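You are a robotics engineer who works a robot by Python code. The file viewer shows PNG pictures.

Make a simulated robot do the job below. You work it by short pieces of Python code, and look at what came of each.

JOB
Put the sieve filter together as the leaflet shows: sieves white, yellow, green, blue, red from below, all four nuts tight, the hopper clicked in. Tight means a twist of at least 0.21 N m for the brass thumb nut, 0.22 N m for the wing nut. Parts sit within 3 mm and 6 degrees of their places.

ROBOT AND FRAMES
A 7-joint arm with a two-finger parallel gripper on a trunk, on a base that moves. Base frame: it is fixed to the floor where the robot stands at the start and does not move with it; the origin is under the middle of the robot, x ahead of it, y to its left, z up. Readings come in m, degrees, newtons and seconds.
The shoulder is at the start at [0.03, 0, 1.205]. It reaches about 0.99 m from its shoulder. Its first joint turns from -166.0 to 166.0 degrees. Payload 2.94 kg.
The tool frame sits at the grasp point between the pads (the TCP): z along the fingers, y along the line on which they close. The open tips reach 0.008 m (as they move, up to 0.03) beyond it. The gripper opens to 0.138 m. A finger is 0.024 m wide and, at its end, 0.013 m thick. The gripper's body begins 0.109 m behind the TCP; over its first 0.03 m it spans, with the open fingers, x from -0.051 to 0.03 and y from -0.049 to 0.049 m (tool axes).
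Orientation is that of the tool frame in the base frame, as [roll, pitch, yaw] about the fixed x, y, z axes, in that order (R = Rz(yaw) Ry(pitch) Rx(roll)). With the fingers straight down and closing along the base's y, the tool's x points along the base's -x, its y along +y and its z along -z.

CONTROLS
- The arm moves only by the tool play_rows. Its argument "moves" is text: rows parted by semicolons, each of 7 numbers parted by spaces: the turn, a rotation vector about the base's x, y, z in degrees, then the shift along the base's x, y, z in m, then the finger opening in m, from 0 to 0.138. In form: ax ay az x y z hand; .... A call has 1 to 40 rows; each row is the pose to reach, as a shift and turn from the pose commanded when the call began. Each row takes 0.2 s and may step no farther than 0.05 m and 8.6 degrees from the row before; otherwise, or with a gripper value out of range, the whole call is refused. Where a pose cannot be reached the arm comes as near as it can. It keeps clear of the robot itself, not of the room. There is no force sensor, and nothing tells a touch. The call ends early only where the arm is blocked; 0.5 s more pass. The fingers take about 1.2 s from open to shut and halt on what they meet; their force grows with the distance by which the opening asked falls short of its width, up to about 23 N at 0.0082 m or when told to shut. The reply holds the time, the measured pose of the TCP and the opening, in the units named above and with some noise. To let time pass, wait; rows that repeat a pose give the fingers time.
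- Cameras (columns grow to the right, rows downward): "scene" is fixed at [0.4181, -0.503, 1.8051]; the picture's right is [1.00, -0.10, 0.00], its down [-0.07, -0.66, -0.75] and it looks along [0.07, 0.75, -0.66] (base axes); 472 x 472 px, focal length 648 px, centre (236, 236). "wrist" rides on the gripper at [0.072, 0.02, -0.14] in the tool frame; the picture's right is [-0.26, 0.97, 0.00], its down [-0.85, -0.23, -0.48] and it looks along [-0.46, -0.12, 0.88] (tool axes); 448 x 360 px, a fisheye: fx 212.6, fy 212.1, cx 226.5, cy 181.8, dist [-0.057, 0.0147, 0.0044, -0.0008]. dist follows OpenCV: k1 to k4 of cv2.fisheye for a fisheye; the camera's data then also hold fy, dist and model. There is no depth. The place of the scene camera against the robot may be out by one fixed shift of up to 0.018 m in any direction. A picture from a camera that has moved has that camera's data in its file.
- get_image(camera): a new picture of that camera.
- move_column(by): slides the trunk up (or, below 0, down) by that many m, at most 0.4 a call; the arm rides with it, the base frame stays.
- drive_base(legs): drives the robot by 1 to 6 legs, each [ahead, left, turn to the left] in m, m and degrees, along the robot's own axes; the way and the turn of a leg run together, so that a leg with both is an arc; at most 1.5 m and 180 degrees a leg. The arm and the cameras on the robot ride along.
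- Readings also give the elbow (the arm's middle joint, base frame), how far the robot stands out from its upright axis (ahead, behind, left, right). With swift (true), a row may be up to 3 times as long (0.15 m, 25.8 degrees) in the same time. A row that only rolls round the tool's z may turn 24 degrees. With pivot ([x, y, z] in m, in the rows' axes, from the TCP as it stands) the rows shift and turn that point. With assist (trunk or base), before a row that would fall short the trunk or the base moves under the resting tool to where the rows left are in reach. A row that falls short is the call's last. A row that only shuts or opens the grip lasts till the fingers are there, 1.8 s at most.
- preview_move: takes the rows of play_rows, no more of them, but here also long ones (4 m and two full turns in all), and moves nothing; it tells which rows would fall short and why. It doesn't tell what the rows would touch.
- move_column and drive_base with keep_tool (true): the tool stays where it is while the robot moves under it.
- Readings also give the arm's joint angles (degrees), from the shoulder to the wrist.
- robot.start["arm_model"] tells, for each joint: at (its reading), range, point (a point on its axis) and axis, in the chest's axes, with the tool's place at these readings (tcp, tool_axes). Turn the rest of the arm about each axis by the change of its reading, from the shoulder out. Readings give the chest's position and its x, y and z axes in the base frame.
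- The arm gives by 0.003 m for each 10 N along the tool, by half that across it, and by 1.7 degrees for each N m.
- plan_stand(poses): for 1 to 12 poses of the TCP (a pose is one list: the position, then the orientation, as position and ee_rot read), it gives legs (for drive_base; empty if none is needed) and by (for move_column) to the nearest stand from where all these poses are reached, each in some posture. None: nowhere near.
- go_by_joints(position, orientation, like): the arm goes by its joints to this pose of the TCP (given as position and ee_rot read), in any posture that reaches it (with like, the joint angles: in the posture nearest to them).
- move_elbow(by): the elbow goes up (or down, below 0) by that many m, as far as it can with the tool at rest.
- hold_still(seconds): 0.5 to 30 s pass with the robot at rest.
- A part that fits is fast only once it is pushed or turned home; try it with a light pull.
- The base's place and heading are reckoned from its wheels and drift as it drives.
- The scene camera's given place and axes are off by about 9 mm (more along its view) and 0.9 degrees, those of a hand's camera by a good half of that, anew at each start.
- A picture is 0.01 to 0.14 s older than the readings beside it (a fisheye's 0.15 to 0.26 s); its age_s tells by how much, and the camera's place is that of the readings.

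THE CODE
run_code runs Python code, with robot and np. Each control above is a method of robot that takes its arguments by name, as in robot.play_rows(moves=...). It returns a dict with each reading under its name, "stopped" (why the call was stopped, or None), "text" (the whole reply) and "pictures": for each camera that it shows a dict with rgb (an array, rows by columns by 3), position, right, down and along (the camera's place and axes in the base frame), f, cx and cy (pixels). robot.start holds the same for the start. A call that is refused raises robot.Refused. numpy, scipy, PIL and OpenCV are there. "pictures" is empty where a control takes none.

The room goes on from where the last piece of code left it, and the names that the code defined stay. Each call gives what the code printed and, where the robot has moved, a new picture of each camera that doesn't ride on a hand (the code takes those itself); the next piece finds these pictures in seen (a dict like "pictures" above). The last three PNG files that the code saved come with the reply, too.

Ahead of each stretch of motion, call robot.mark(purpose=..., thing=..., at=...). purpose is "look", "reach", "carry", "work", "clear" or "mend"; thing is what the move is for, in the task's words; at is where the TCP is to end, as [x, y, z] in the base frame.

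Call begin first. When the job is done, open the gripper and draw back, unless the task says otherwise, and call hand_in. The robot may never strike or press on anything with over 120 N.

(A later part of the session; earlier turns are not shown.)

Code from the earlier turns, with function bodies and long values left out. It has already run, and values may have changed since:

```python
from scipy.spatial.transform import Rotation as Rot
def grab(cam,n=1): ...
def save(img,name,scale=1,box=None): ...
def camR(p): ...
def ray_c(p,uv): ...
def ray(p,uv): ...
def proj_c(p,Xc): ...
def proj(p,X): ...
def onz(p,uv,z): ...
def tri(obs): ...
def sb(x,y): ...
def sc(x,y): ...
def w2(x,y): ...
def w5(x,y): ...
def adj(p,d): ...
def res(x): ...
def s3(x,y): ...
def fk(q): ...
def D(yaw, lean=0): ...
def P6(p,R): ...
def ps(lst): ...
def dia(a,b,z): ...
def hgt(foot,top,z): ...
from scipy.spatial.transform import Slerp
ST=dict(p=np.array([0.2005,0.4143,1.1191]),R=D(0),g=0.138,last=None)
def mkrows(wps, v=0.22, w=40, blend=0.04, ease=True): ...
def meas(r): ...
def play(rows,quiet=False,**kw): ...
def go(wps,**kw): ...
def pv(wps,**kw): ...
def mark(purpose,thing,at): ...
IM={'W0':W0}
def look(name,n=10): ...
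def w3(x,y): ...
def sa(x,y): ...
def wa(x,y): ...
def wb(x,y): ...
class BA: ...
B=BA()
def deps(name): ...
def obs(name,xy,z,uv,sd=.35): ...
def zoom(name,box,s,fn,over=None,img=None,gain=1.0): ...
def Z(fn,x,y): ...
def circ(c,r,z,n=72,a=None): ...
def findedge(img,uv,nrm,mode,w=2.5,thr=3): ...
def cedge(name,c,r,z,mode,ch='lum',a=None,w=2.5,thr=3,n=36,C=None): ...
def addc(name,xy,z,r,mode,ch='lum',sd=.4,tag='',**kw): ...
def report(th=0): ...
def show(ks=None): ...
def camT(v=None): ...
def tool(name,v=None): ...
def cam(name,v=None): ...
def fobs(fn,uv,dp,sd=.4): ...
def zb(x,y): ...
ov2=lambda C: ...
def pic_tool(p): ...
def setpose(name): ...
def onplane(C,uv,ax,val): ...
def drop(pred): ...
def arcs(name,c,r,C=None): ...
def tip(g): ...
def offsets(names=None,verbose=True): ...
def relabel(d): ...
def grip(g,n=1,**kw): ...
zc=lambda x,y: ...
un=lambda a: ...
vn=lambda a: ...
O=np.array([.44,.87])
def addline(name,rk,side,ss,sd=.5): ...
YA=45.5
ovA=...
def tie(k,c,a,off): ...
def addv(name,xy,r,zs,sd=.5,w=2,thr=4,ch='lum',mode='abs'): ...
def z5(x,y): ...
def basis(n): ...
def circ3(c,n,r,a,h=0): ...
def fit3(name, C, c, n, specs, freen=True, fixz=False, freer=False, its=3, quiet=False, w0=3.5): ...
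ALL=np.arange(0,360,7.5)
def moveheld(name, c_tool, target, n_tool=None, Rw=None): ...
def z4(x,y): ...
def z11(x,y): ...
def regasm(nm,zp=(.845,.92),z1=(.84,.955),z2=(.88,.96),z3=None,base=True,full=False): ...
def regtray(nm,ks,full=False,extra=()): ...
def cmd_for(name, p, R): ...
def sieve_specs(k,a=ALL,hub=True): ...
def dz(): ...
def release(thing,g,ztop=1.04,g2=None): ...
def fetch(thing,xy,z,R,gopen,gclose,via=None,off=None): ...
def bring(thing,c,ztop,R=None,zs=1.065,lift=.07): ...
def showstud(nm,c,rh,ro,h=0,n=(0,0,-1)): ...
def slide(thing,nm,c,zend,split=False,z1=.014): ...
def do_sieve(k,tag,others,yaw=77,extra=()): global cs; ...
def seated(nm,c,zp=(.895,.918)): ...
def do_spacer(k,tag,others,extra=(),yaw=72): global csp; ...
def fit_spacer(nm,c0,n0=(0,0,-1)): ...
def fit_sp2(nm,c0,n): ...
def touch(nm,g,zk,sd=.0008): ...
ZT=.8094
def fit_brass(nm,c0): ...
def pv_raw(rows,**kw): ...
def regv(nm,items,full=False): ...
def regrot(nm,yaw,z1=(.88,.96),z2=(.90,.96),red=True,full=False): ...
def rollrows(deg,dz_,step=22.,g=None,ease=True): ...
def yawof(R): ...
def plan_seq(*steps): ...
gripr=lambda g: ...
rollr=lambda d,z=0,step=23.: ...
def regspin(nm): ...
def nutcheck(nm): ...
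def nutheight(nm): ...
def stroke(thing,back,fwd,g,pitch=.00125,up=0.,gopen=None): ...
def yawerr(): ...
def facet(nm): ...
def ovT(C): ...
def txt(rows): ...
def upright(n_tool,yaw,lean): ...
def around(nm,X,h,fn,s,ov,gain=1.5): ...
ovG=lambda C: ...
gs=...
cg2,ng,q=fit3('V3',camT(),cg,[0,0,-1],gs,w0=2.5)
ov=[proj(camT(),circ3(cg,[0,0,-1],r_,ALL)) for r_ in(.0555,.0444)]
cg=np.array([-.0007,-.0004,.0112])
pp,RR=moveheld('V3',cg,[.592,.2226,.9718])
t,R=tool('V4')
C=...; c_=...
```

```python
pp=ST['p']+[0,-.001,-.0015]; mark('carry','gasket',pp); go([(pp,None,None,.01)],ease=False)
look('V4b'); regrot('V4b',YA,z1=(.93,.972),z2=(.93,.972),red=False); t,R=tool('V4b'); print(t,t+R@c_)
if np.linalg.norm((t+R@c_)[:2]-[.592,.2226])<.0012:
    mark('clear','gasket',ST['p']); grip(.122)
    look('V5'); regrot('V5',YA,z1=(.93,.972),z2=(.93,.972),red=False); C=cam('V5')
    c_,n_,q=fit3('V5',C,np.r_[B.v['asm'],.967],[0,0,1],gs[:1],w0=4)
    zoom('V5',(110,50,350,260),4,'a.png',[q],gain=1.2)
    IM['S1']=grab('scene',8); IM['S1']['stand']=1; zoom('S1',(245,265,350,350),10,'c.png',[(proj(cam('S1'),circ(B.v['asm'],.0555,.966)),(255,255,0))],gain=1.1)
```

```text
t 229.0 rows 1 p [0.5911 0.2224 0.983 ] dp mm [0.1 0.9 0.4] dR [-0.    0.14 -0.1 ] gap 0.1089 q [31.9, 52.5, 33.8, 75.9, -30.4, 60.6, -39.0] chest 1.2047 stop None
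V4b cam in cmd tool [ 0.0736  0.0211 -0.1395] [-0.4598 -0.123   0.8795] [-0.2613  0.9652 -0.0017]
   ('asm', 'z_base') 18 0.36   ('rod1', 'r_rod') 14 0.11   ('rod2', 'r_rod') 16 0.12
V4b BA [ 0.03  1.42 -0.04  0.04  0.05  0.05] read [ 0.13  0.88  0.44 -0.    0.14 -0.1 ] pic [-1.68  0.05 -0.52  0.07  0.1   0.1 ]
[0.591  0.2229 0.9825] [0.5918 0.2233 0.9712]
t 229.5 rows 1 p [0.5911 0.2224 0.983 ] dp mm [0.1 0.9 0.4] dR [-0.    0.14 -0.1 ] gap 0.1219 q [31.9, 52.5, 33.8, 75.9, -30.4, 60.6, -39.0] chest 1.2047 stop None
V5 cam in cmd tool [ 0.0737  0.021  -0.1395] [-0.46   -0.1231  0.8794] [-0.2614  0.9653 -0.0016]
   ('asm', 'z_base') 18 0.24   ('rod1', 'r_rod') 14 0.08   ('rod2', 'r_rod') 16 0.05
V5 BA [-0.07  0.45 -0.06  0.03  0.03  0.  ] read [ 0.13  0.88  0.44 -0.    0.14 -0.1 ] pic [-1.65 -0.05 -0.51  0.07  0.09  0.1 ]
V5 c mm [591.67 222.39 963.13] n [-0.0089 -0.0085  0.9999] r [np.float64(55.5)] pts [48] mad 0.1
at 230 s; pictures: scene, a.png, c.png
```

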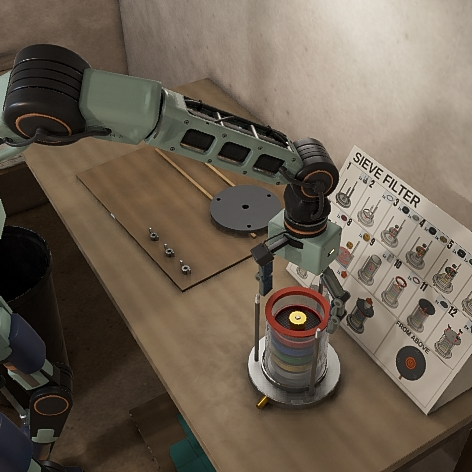

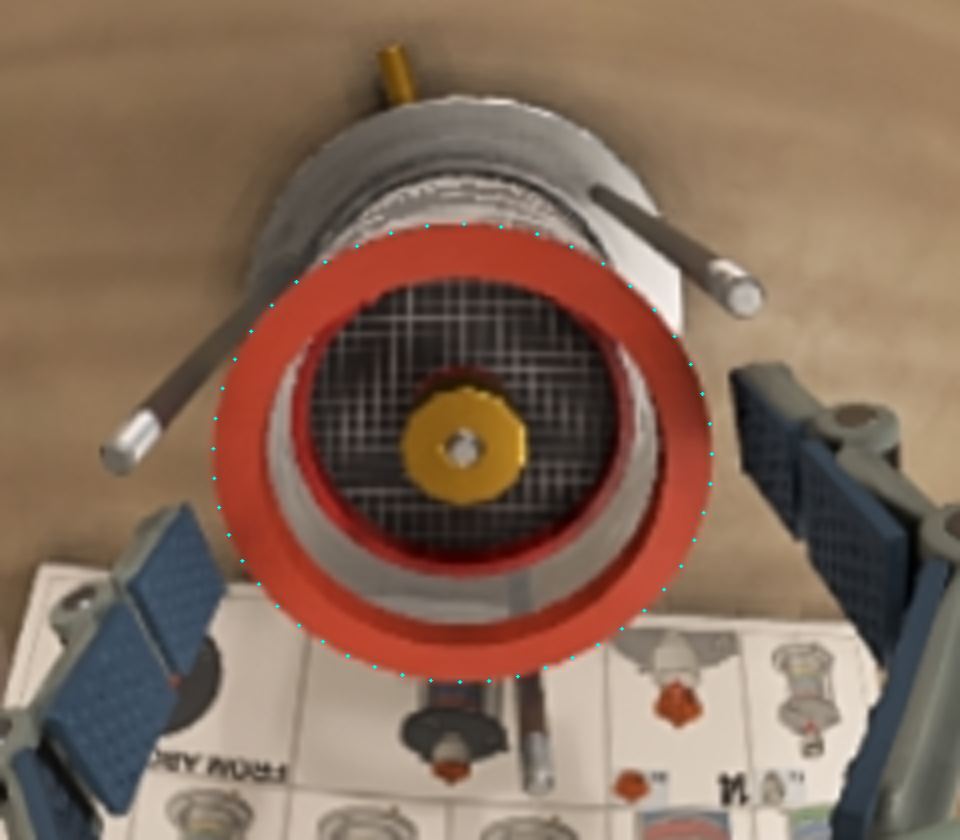

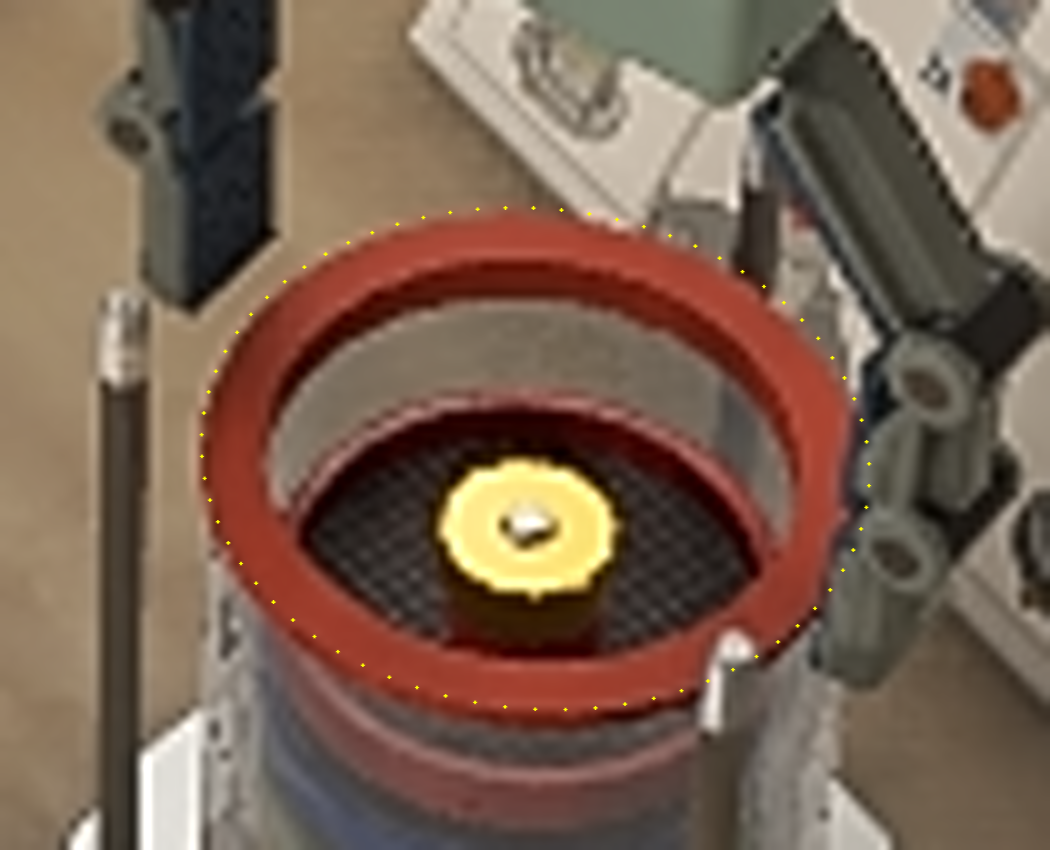

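```python
v=B.v; ra=v['rail_a'][0]; U=np.r_[un(ra),0]; V=np.r_[vn(ra),0]; Lc=np.r_[v['lidc'],0]; print(np.degrees(ra),Lc,(O-v['lidc'])@U[:2]+v['rail_n'],(O-v['lidc'])@U[:2]+v['rail_f'],v['rail_w'],v['r_lid'],v['z_lid'],v['z_rail'])
uvz=lambda u_,v_,z:Lc+U*u_+V*v_+[0,0,z]
def ovR(C,ve=-.088):
    o_=[]
    for rk in('rail_n','rail_f'):
        u0=(O-v['lidc'])@U[:2]+v[rk][0]
        o_+=[proj(C,[uvz(u0+s*.004,ve,v['z_rail'][0]) for s in(1,-1)]),(proj(C,[uvz(u0+s*.004,ve,ZT) for s in(1,-1)]),(255,255,0))]
    o_+=[(proj(C,[uvz(u_,-.118,ZT) for u_ in np.arange(-.25,.2,.01)]),(255,0,255)),(proj(C,[uvz(u_,-.118,ZT-.005) for u_ in np.arange(-.25,.2,.01)]),(0,255,0))]
    return o_
zoom('S0',(225,205,305,285),13,'a.png',ovR(cam('S0')),gain=1.4)
zoom('B',(155,70,260,175),10,'b.png',ovR(cam('B')),gain=1.3)
around('N3',uvz(0,-.1,ZT),(45,45),'c.png',11,ovR(cam('N3')),1.3)
```

```text
119.98104512515017 [0.555  0.6698 0.    ] [-0.0373] [0.0323] [0.0038] [0.0828] [0.8276] [0.8186]
at 230 s; pictures: a.png, b.png, c.png
```

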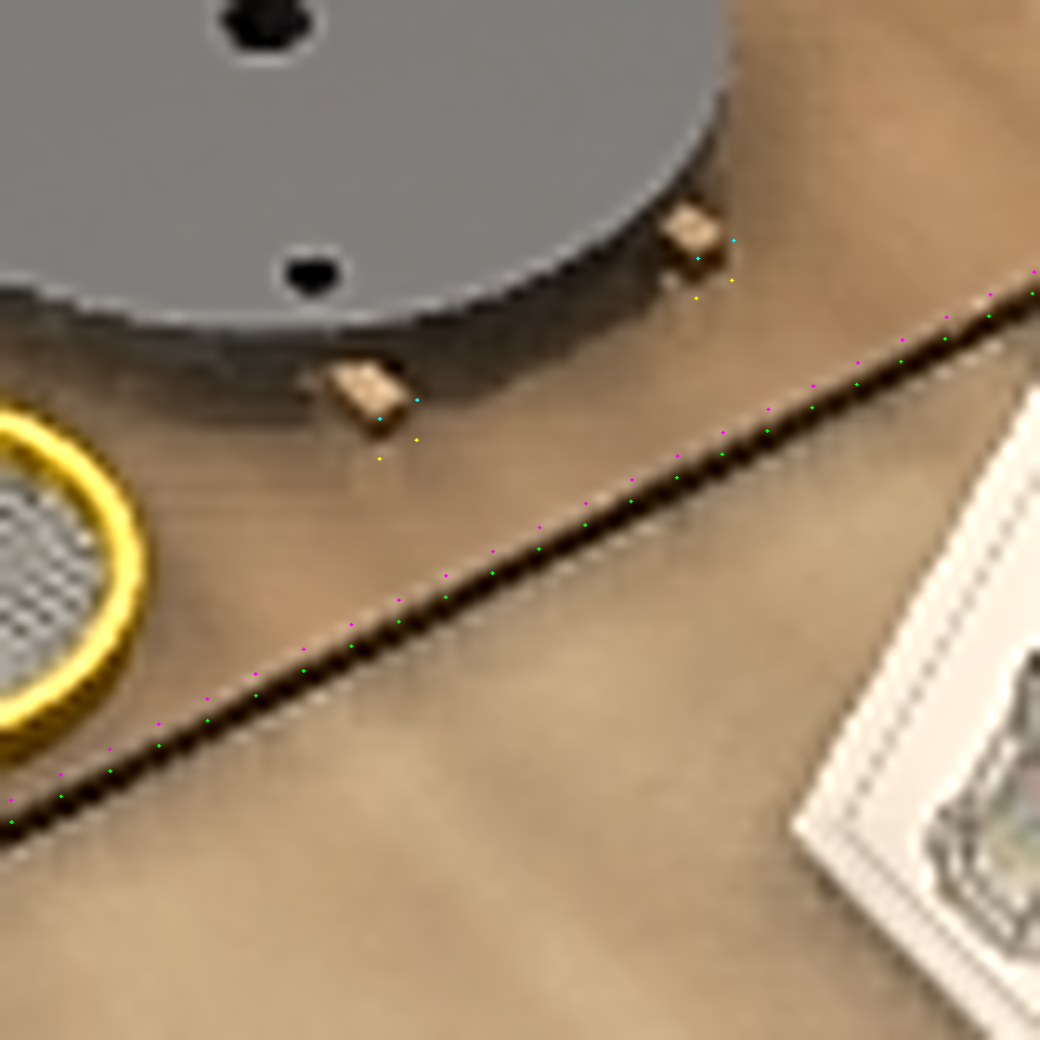

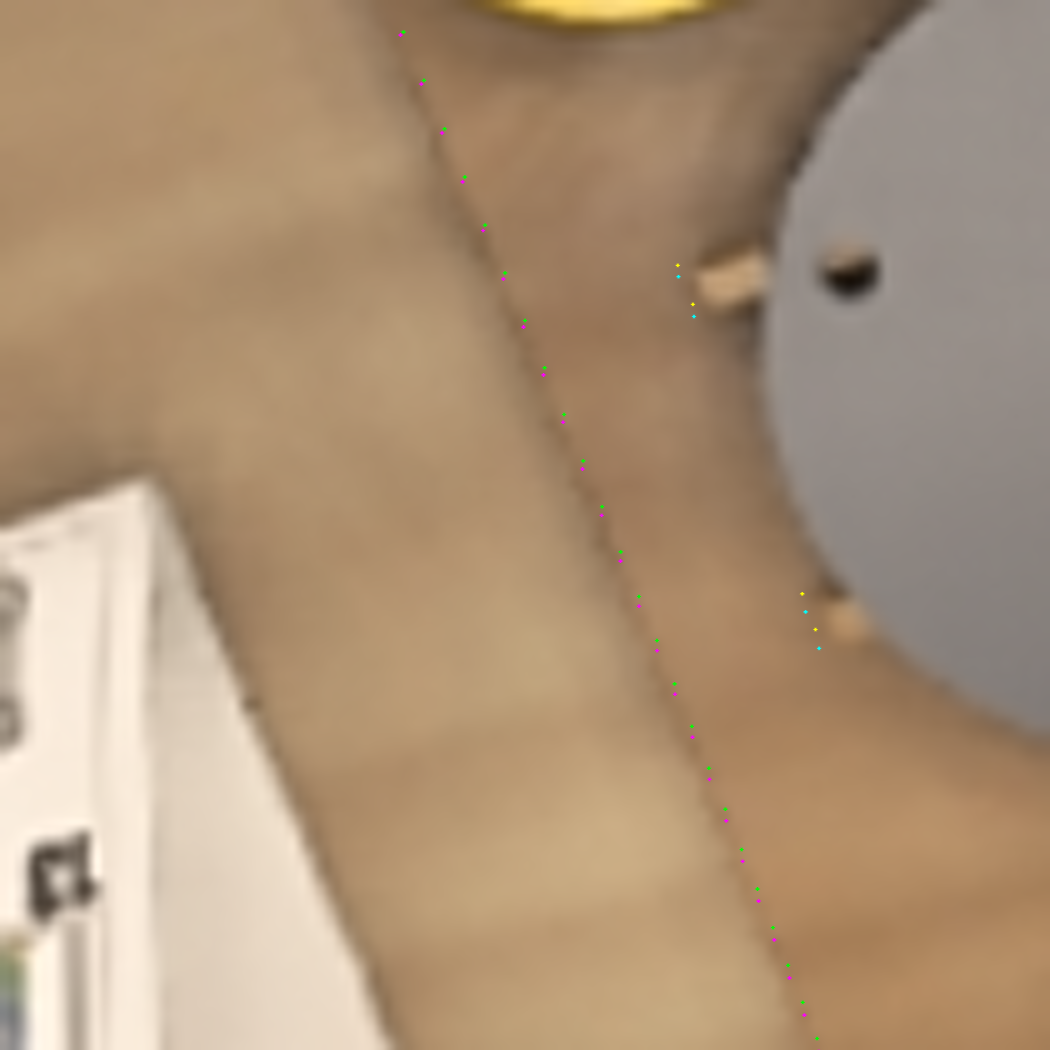

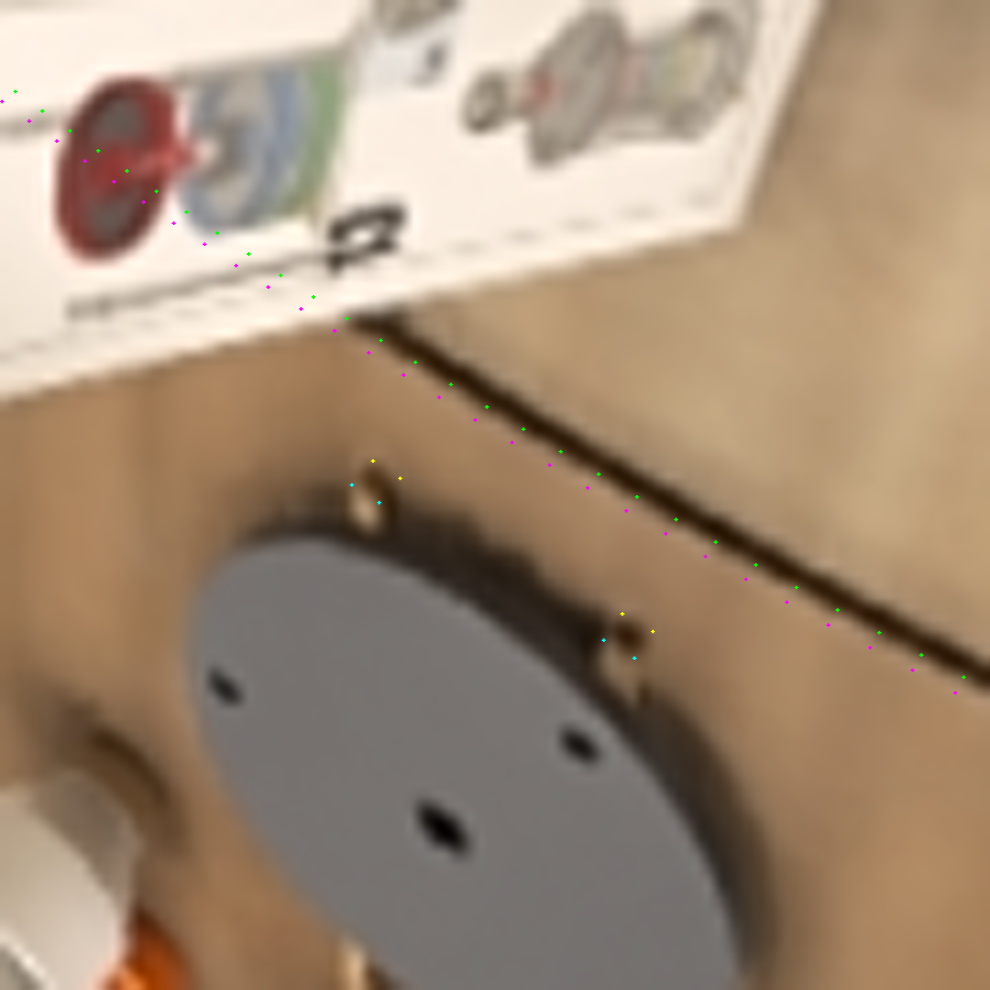

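```python
import inspect
from PIL import Image
s=robot.get_image(camera='scene')['pictures']['scene']
Image.fromarray(s['rgb']).resize((1180,1180),Image.LANCZOS).save('a.png')
print({k:(type(v),getattr(v,'shape',None)) for k,v in IM['V1'].items()})
Image.fromarray(np.clip(IM['V1']['rgb'],0,255).astype(np.uint8)).resize((1344,1080),Image.LANCZOS).save('b.png')
Image.fromarray(np.clip(IM['U2']['rgb'],0,255).astype(np.uint8)).resize((1344,1080),Image.LANCZOS).save('c.png')
```

```text
{'position': (<class 'numpy.ndarray'>, (3,)), 'right': (<class 'numpy.ndarray'>, (3,)), 'down': (<class 'numpy.ndarray'>, (3,)), 'along': (<class 'numpy.ndarray'>, (3,)), 'f': (<class 'float'>, None), 'cx': (<class 'float'>, None), 'cy': (<class 'float'>, None), 'fy': (<class 'float'>, None), 'dist': (<class 'numpy.ndarray'>, (4,)), 'model': (<class 'str'>, None), 'age_s': (<class 'float'>, None), 'rgb': (<class 'numpy.ndarray'>, (360, 448, 3)), 'avg': (<class 'numpy.ndarray'>, (360, 448, 3)), 'sd': (<class 'numpy.float32'>, ()), 'stand': (<class 'int'>, None), 'cp': (<class 'numpy.ndarray'>, (3,)), 'cR': (<class 'scipy.spatial.transform._rotation.Rotation'>, None), 'read': (<class 'dict'>, None), 'gap': (<class 'float'>, None), 'tp': (<class 'numpy.ndarray'>, (3,)), 'tR': (<class 'numpy.ndarray'>, (3, 3))}
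at 230 s; pictures: a.png, b.png, c.png
```

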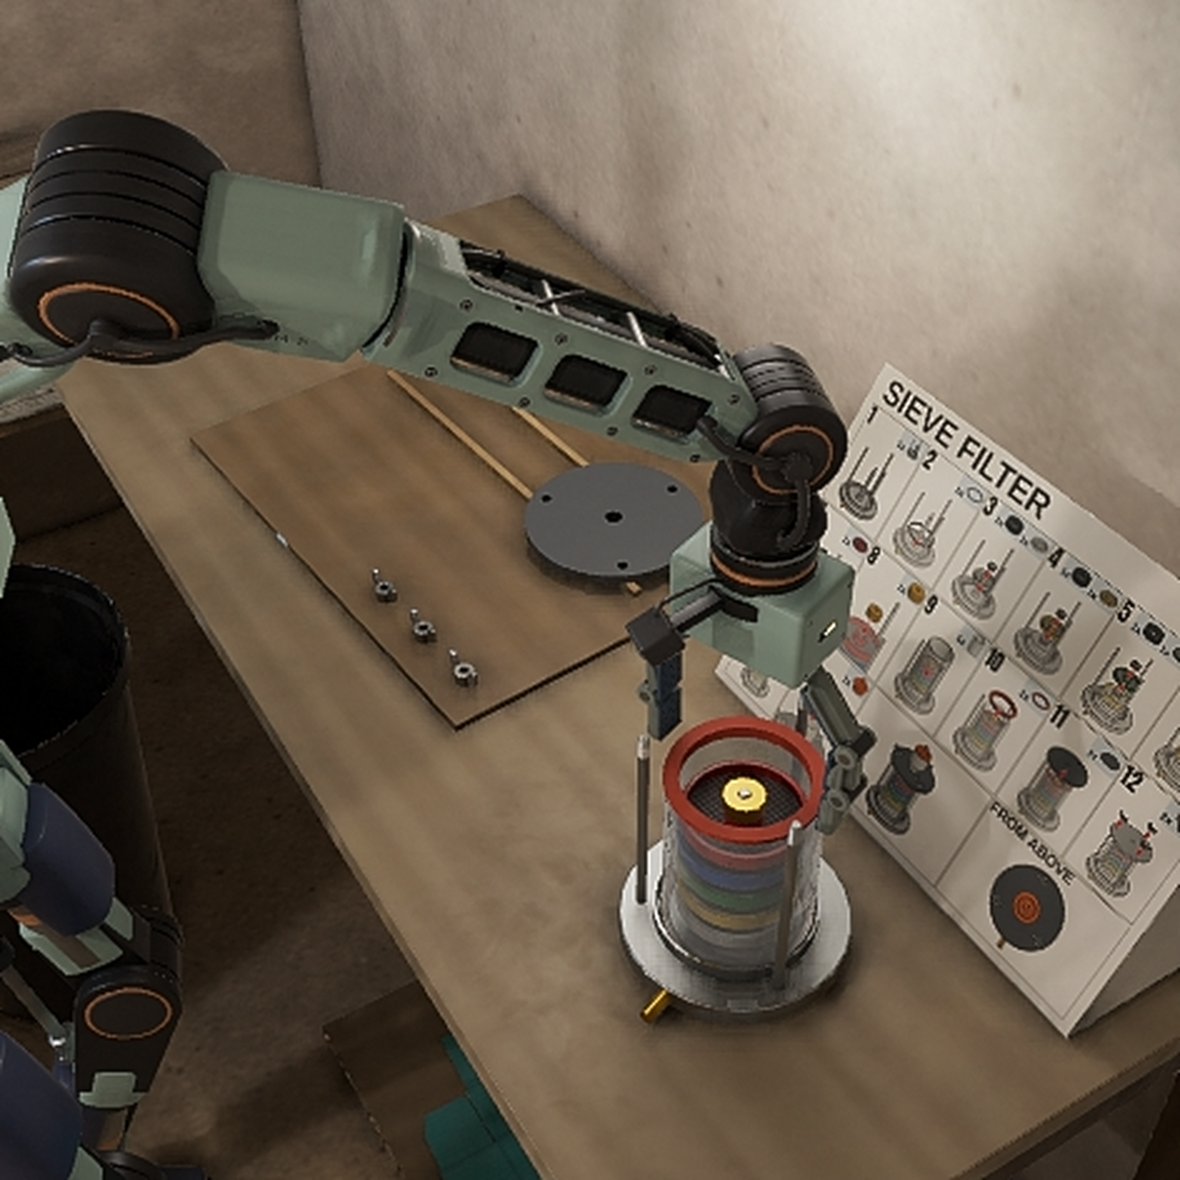

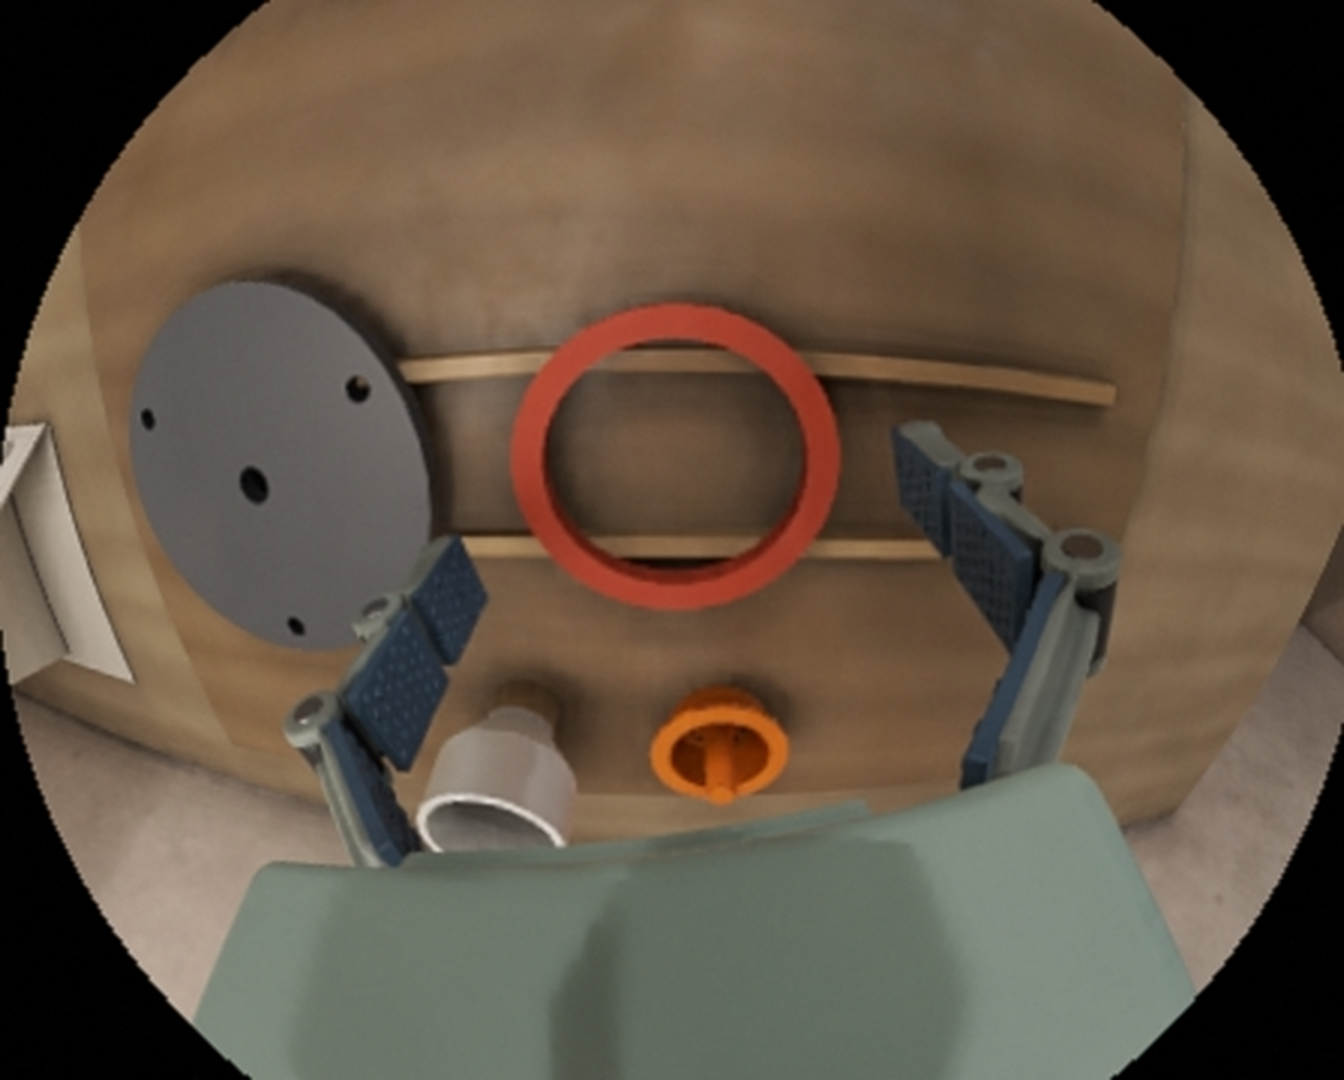

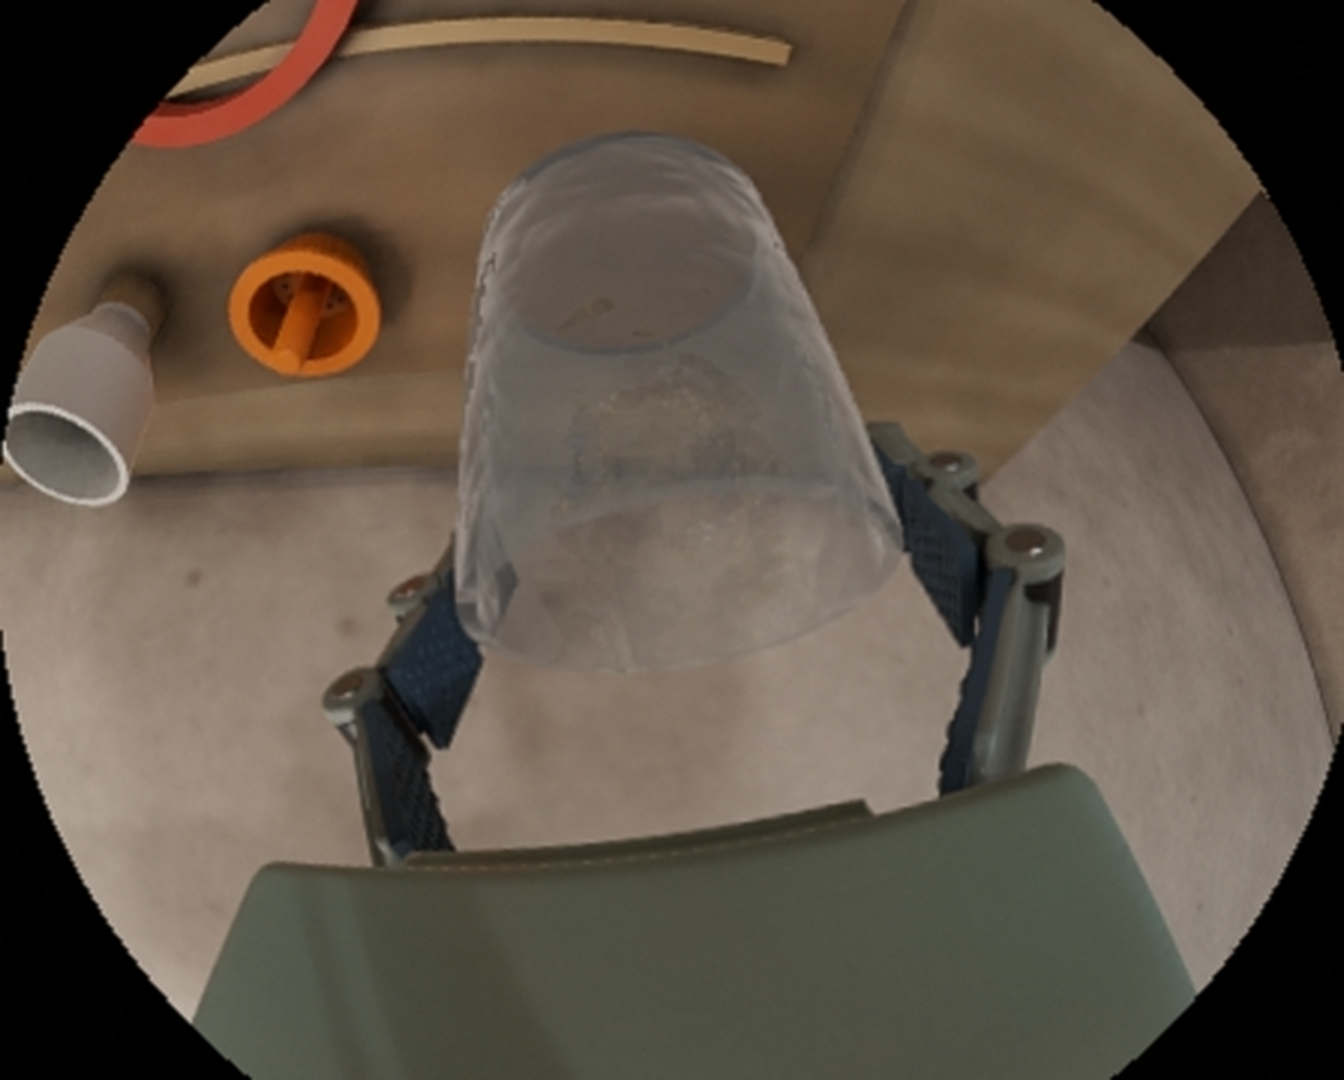

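```python
am=robot.start['arm_model']
print([ (j['range']) for j in am['joints']] if 'joints' in am else am)
def RL(al,psi,roll=0): return Rot.from_euler('z',psi+90,degrees=True)*Rot.from_euler('x',-(90-al),degrees=True)*Rot.from_matrix(np.diag([-1.,1,-1]))*Rot.from_euler('z',roll,degrees=True)
def tcp_for(padtip,R,g): return np.array(padtip)-R.apply([0,g/2,tip(g)])
print(Lc,U,V)
g0=.036
R0=RL(62,300); R1=RL(40,300); R2=RL(17,308)
P0=tcp_for(uvz(0,.090,.823),R0,g0); P1=tcp_for(uvz(0,-.009,.823),R1,g0)
L1=uvz(0,-.092,0); h=np.array([np.cos(np.radians(308)),np.sin(np.radians(308)),0])
P2=tcp_for(L1-h*.088+[0,0,.8245],R2,.022); P3=P2+h*.028
print(P0,P1,P2,P3)
top=np.r_[ST['p'][:2],1.04]
wp=[(top,None,None),(P0+[0,0,.1],R0,g0),(P0,R0,g0),(P1,R1,g0),(P2,R2,.022),(P3,R2,.022)]
for k in range(3,7): pv(wp[:k],blend=0)
```

```text
{'at': [-36.59, 18.92, 37.36, 105.31, -13.12, 60.1, 79.05], 'range': [[-164.0, 164.0], [-84.0, 118.0], [-147.0, 147.0], [2.0, 147.0], [-164.0, 164.0], [-115.0, 115.0], [-172.0, 172.0]], 'point': [[0.03, 0.0, -0.14], [0.03, 0.0, 0.0], [0.0581, 0.0209, 0.1022], [0.132, 0.1016, 0.3317], [0.1613, 0.2117, 0.3048], [0.2005, 0.4143, 0.1861], [0.2005, 0.4143, 0.1161]], 'axis': [[0.0, 0.0, -1.0], [-0.596, 0.803, 0.0], [0.2604, 0.1933, 0.946], [-0.9347, 0.2961, 0.1968], [0.1647, 0.8511, -0.4984], [-0.9818, 0.19, -0.0001], [0.0001, 0.0, -1.0]], 'slides': [False, False, False, False, False, False, False], 'tcp': [0.2005, 0.4143, -0.0859], 'tool_axes': [[-1.0, 0.0, -0.0001], [0.0, 1.0, 0.0], [0.0001, 0.0, -1.0]]}
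[0.555  0.6698 0.    ] [0.8662 0.4997 0.    ] [-0.4997  0.8662  0.    ]
[0.5109 0.7461 0.8579] [0.5538 0.6718 0.8561] [0.5312 0.6793 0.8437] [0.5484 0.6573 0.8437]
17 every row is in reach
20 every row is in reach
23 every row is in reach
24 every row is in reach
at 230 s; pictures: scene
```

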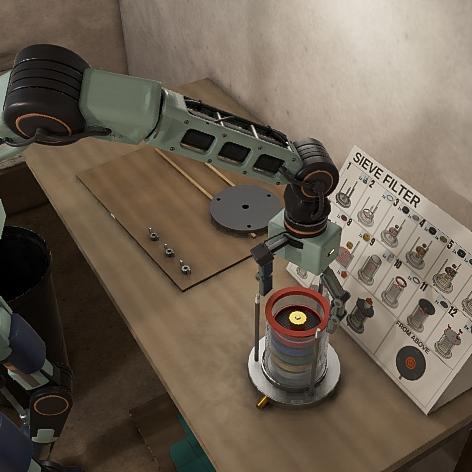

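```python
top=np.r_[ST['p'][:2],1.04]
mark('clear','gasket',top)
go([(ST['p']+[0,0,.012],None,None,.08),(top,None,None,.22)],blend=0)
A_=P0+[0,0,.145]
s_=Slerp([0,1],Rot.concatenate([ST['R'],R0]))
wp=[(top+(A_-top)*[.35,.35,0]+[-.02,0,.005],s_(.35),.095),(A_,R0,g0)]
if pv(wp,blend=.1):
    mark('reach','lid',P0+[0,0,.04])
    r=go(wp,blend=.1,v=.24)
    p_a=np.array(r['position']); c_a=r['chest position']
    r=robot.move_column(by=-0.105); print(r['text']); ST['last']=r
    print(np.array(r['position'])-p_a, np.array(r['chest position'])-c_a)
```

```text
t 230.4 rows 2 p [0.5879 0.2229 1.0398] dp mm [-3.1  1.4 -0.2] dR [ 0.07  0.07 -0.1 ] gap 0.1219 q [32.6, 47.8, 35.2, 74.5, -27.8, 66.1, -40.5] chest 1.2046 stop None
14 every row is in reach
t 233.4 rows 13 p [0.5112 0.7449 1.0023] dp mm [ 0.3 -1.2 -0.6] dR [-0.22 -0.01 -0.2 ] gap 0.0353 q [-40.0, 65.1, 22.9, 47.6, -46.8, 85.3, 33.4] chest 1.2047 stop None
t: 235.2
position: [0.5114, 0.7455, 0.8991]
ee_rot: [-151.8, 0.2, -150.1]
finger_gap: 0.0353
joint angles: [-39.6, 65.0, 23.7, 47.8, -47.5, 85.3, 33.6]
elbow: [0.2565, 0.5712, 1.224]
trunk travel left (down, up): [-0.32, 0.134]
robot x, y, heading: [-0.0284, 0.3496, -0.0]
stands out: [0.569, 0.283, 0.566, 0.283]
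chest position: [-0.0245, 0.3465, 1.0997]
chest axes: [[1.0, 0.0027, 0.0], [-0.0027, 1.0, 0.0], [0.0, 0.0, 1.0]]
[ 0.0002  0.0006 -0.1032] [ 0.0002 -0.0002 -0.105 ]
at 235 s; pictures: scene
```

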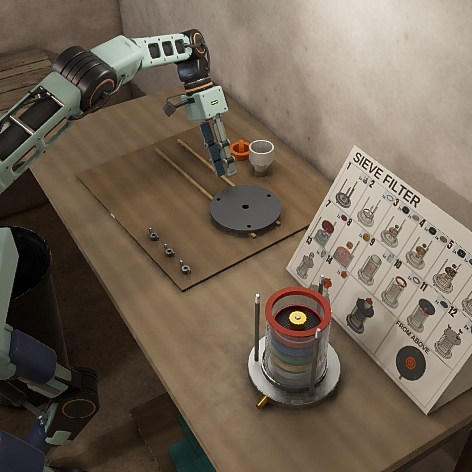

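```python
ST['p']=ST['p']+[0,0,-.105]
look('L1',12); setpose('L1'); deps('L1')
def grabS(nm,n=12):
    p=grab('scene',n); p['stand']=1; IM[nm]=p; return p
grabS('SL1')
C=cam('L1'); t_,R_=tool('L1'); g=IM['L1']['gap']
def fing(t_,R_,g):
    pts=[]
    for sg in(1,-1):
        for x in(-.012,.012):
            for z in np.linspace(0,.07,8): pts.append([x,sg*g/2,tip(g)-z])
            pts.append([x,sg*(g/2+.013),tip(g)])
    return t_+np.array(pts)@R_.T
def ovlid(C,c=None,n=(0,0,1),a0=30):
    c=np.r_[B.v['lidc'],.8276] if c is None else c
    return [(proj(C,circ3(c,n,.0828,np.arange(0,360,5))),(0,255,255)),(proj(C,circ3(c,n,.0828,np.arange(0,360,5),-.009)),(255,255,0))]
rails=np.array([uvz(u_+d_,v_,.8186) for u_ in(-.0373,.0323) for d_ in(-.0038,.0038) for v_ in list(np.arange(.09,.36,.02))+[-.085]])
zoom('L1',(0,0,448,360),3,'a.png',ovlid(C)+[(proj(C,rails),(255,0,255)),(proj(C,fing(t_,R_,g)),(255,0,0))],gain=1.3)
Cs=cam('SL1')
zoom('SL1',(180,120,320,260),8,'b.png',ovlid(Cs)+[(proj(Cs,rails),(255,0,255)),(proj(Cs,fing(t_,R_,g)),(255,0,0))],gain=1.3)
```

```text
L1 cam in cmd tool [ 0.0725  0.02   -0.1396] [-0.4596 -0.129   0.8787] [-0.2644  0.9644  0.0032]
at 235 s; pictures: a.png, b.png
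```

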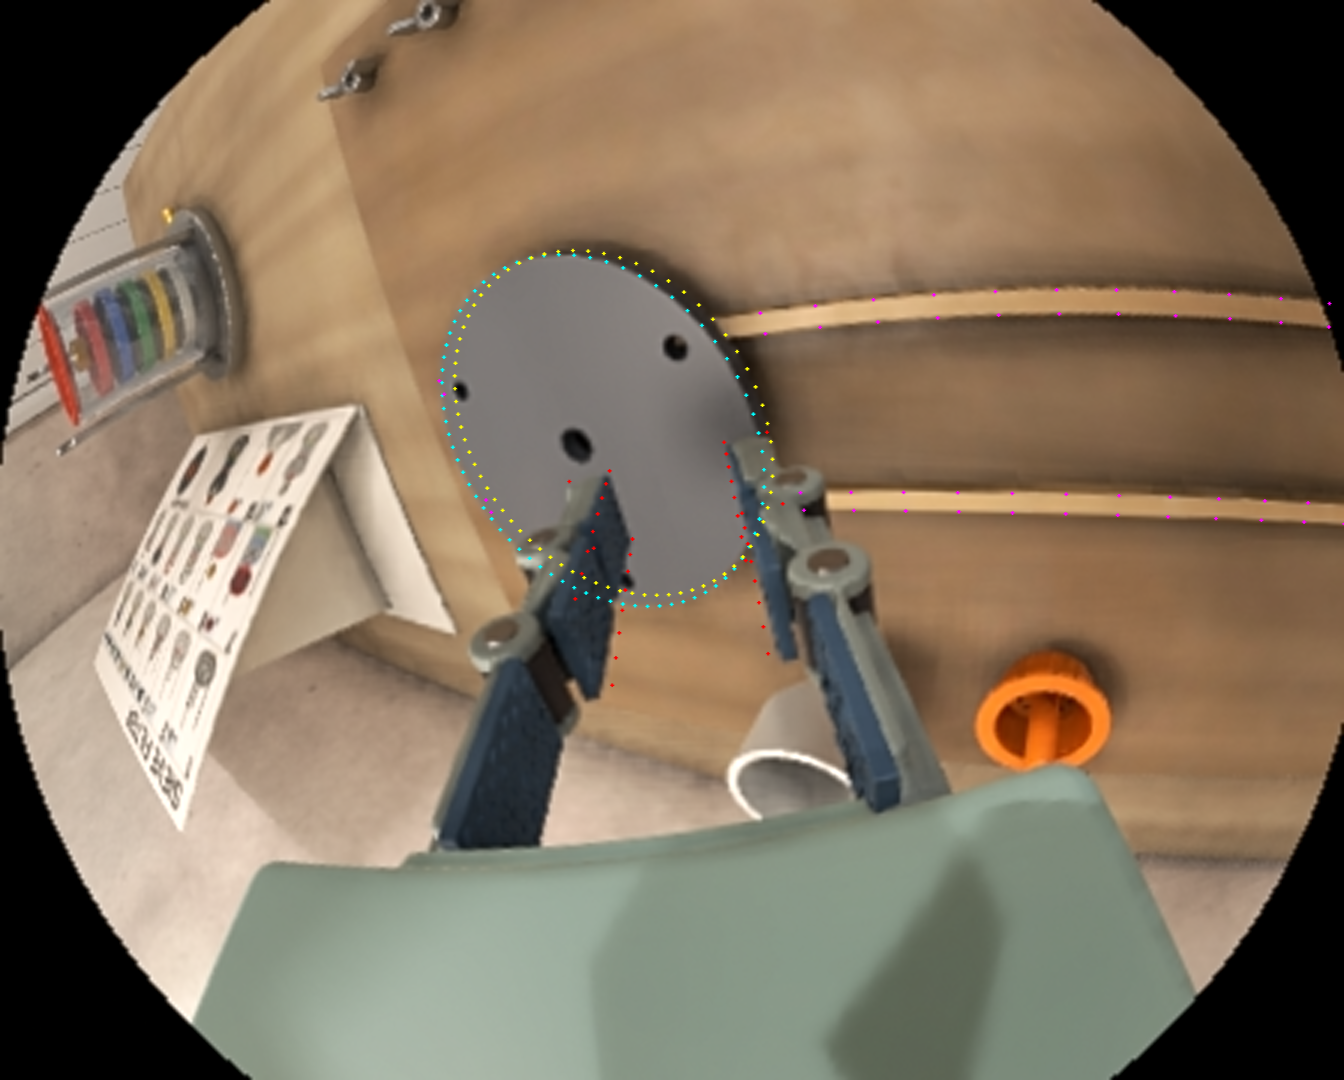

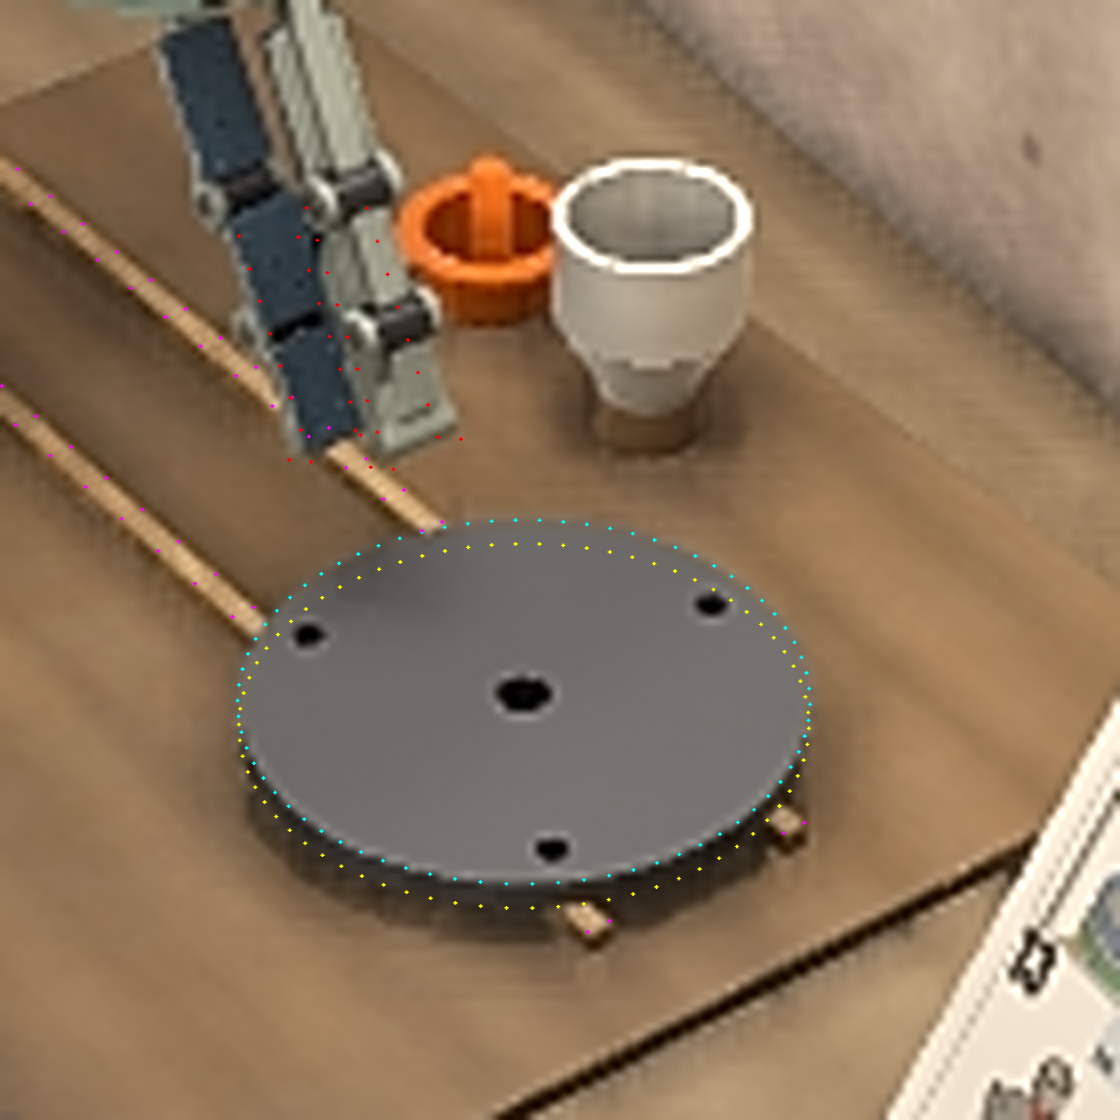

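```python
mark('reach','lid',P0)
r=go([(P0+[0,0,.012],R0,g0,.12),(P0,R0,g0,.06)],blend=0)
if abs(dz())<2.0 and not r['stopped']:
    zc=.823-max(min(dz(),1.5),-1.5)*.5e-3
    wp=[]
    for f_ in np.linspace(0,1,7)[1:]:
        R_=RL(62-24*f_,300); wp.append((tcp_for(uvz(0,.090-.099*f_,zc),R_,g0),R_,g0))
    if pv(wp,blend=0,v=.06):
        mark('work','lid',wp[-1][0]); r=go(wp,blend=0,v=.06)
look('L2',12); setpose('L2'); deps('L2'); grabS('SL2')
C=cam('L2'); t_,R_=tool('L2'); g=IM['L2']['gap']; c1=uvz(0,-.092,.8276)
zoom('L2',(0,0,448,360),3,'a.png',ovlid(C,c1)+[(proj(C,rails),(255,0,255)),(proj(C,fing(t_,R_,g)),(255,0,0))],gain=1.3)
Cs=cam('SL2')
zoom('SL2',(190,140,330,280),8,'b.png',ovlid(Cs,c1)+[(proj(Cs,rails),(255,0,255)),(proj(Cs,fing(t_,R_,g)),(255,0,0))],gain=1.3)
```

```text
t 236.2 rows 4 p [0.5117 0.7455 0.8584] dp mm [ 0.8 -0.6  0.5] dR [-0.21 -0.24 -0.1 ] gap 0.0353 q [-40.0, 68.1, 22.7, 48.2, -47.8, 82.1, 35.2] chest 1.0997 stop None
9 every row is in reach
t 238.4 rows 9 p [0.5543 0.6726 0.8569] dp mm [ 1.1 -0.2  1.5] dR [ 0.12  0.19 -0.1 ] gap 0.0353 q [-44.9, 74.4, 10.8, 45.5, -57.9, 88.7, 37.0] chest 1.0997 stop None
L2 cam in cmd tool [ 0.0708  0.0199 -0.1414] [-0.4587 -0.1224  0.8801] [-0.2628  0.9648 -0.0029]
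at 238 s; pictures: scene, a.png, b.png
```

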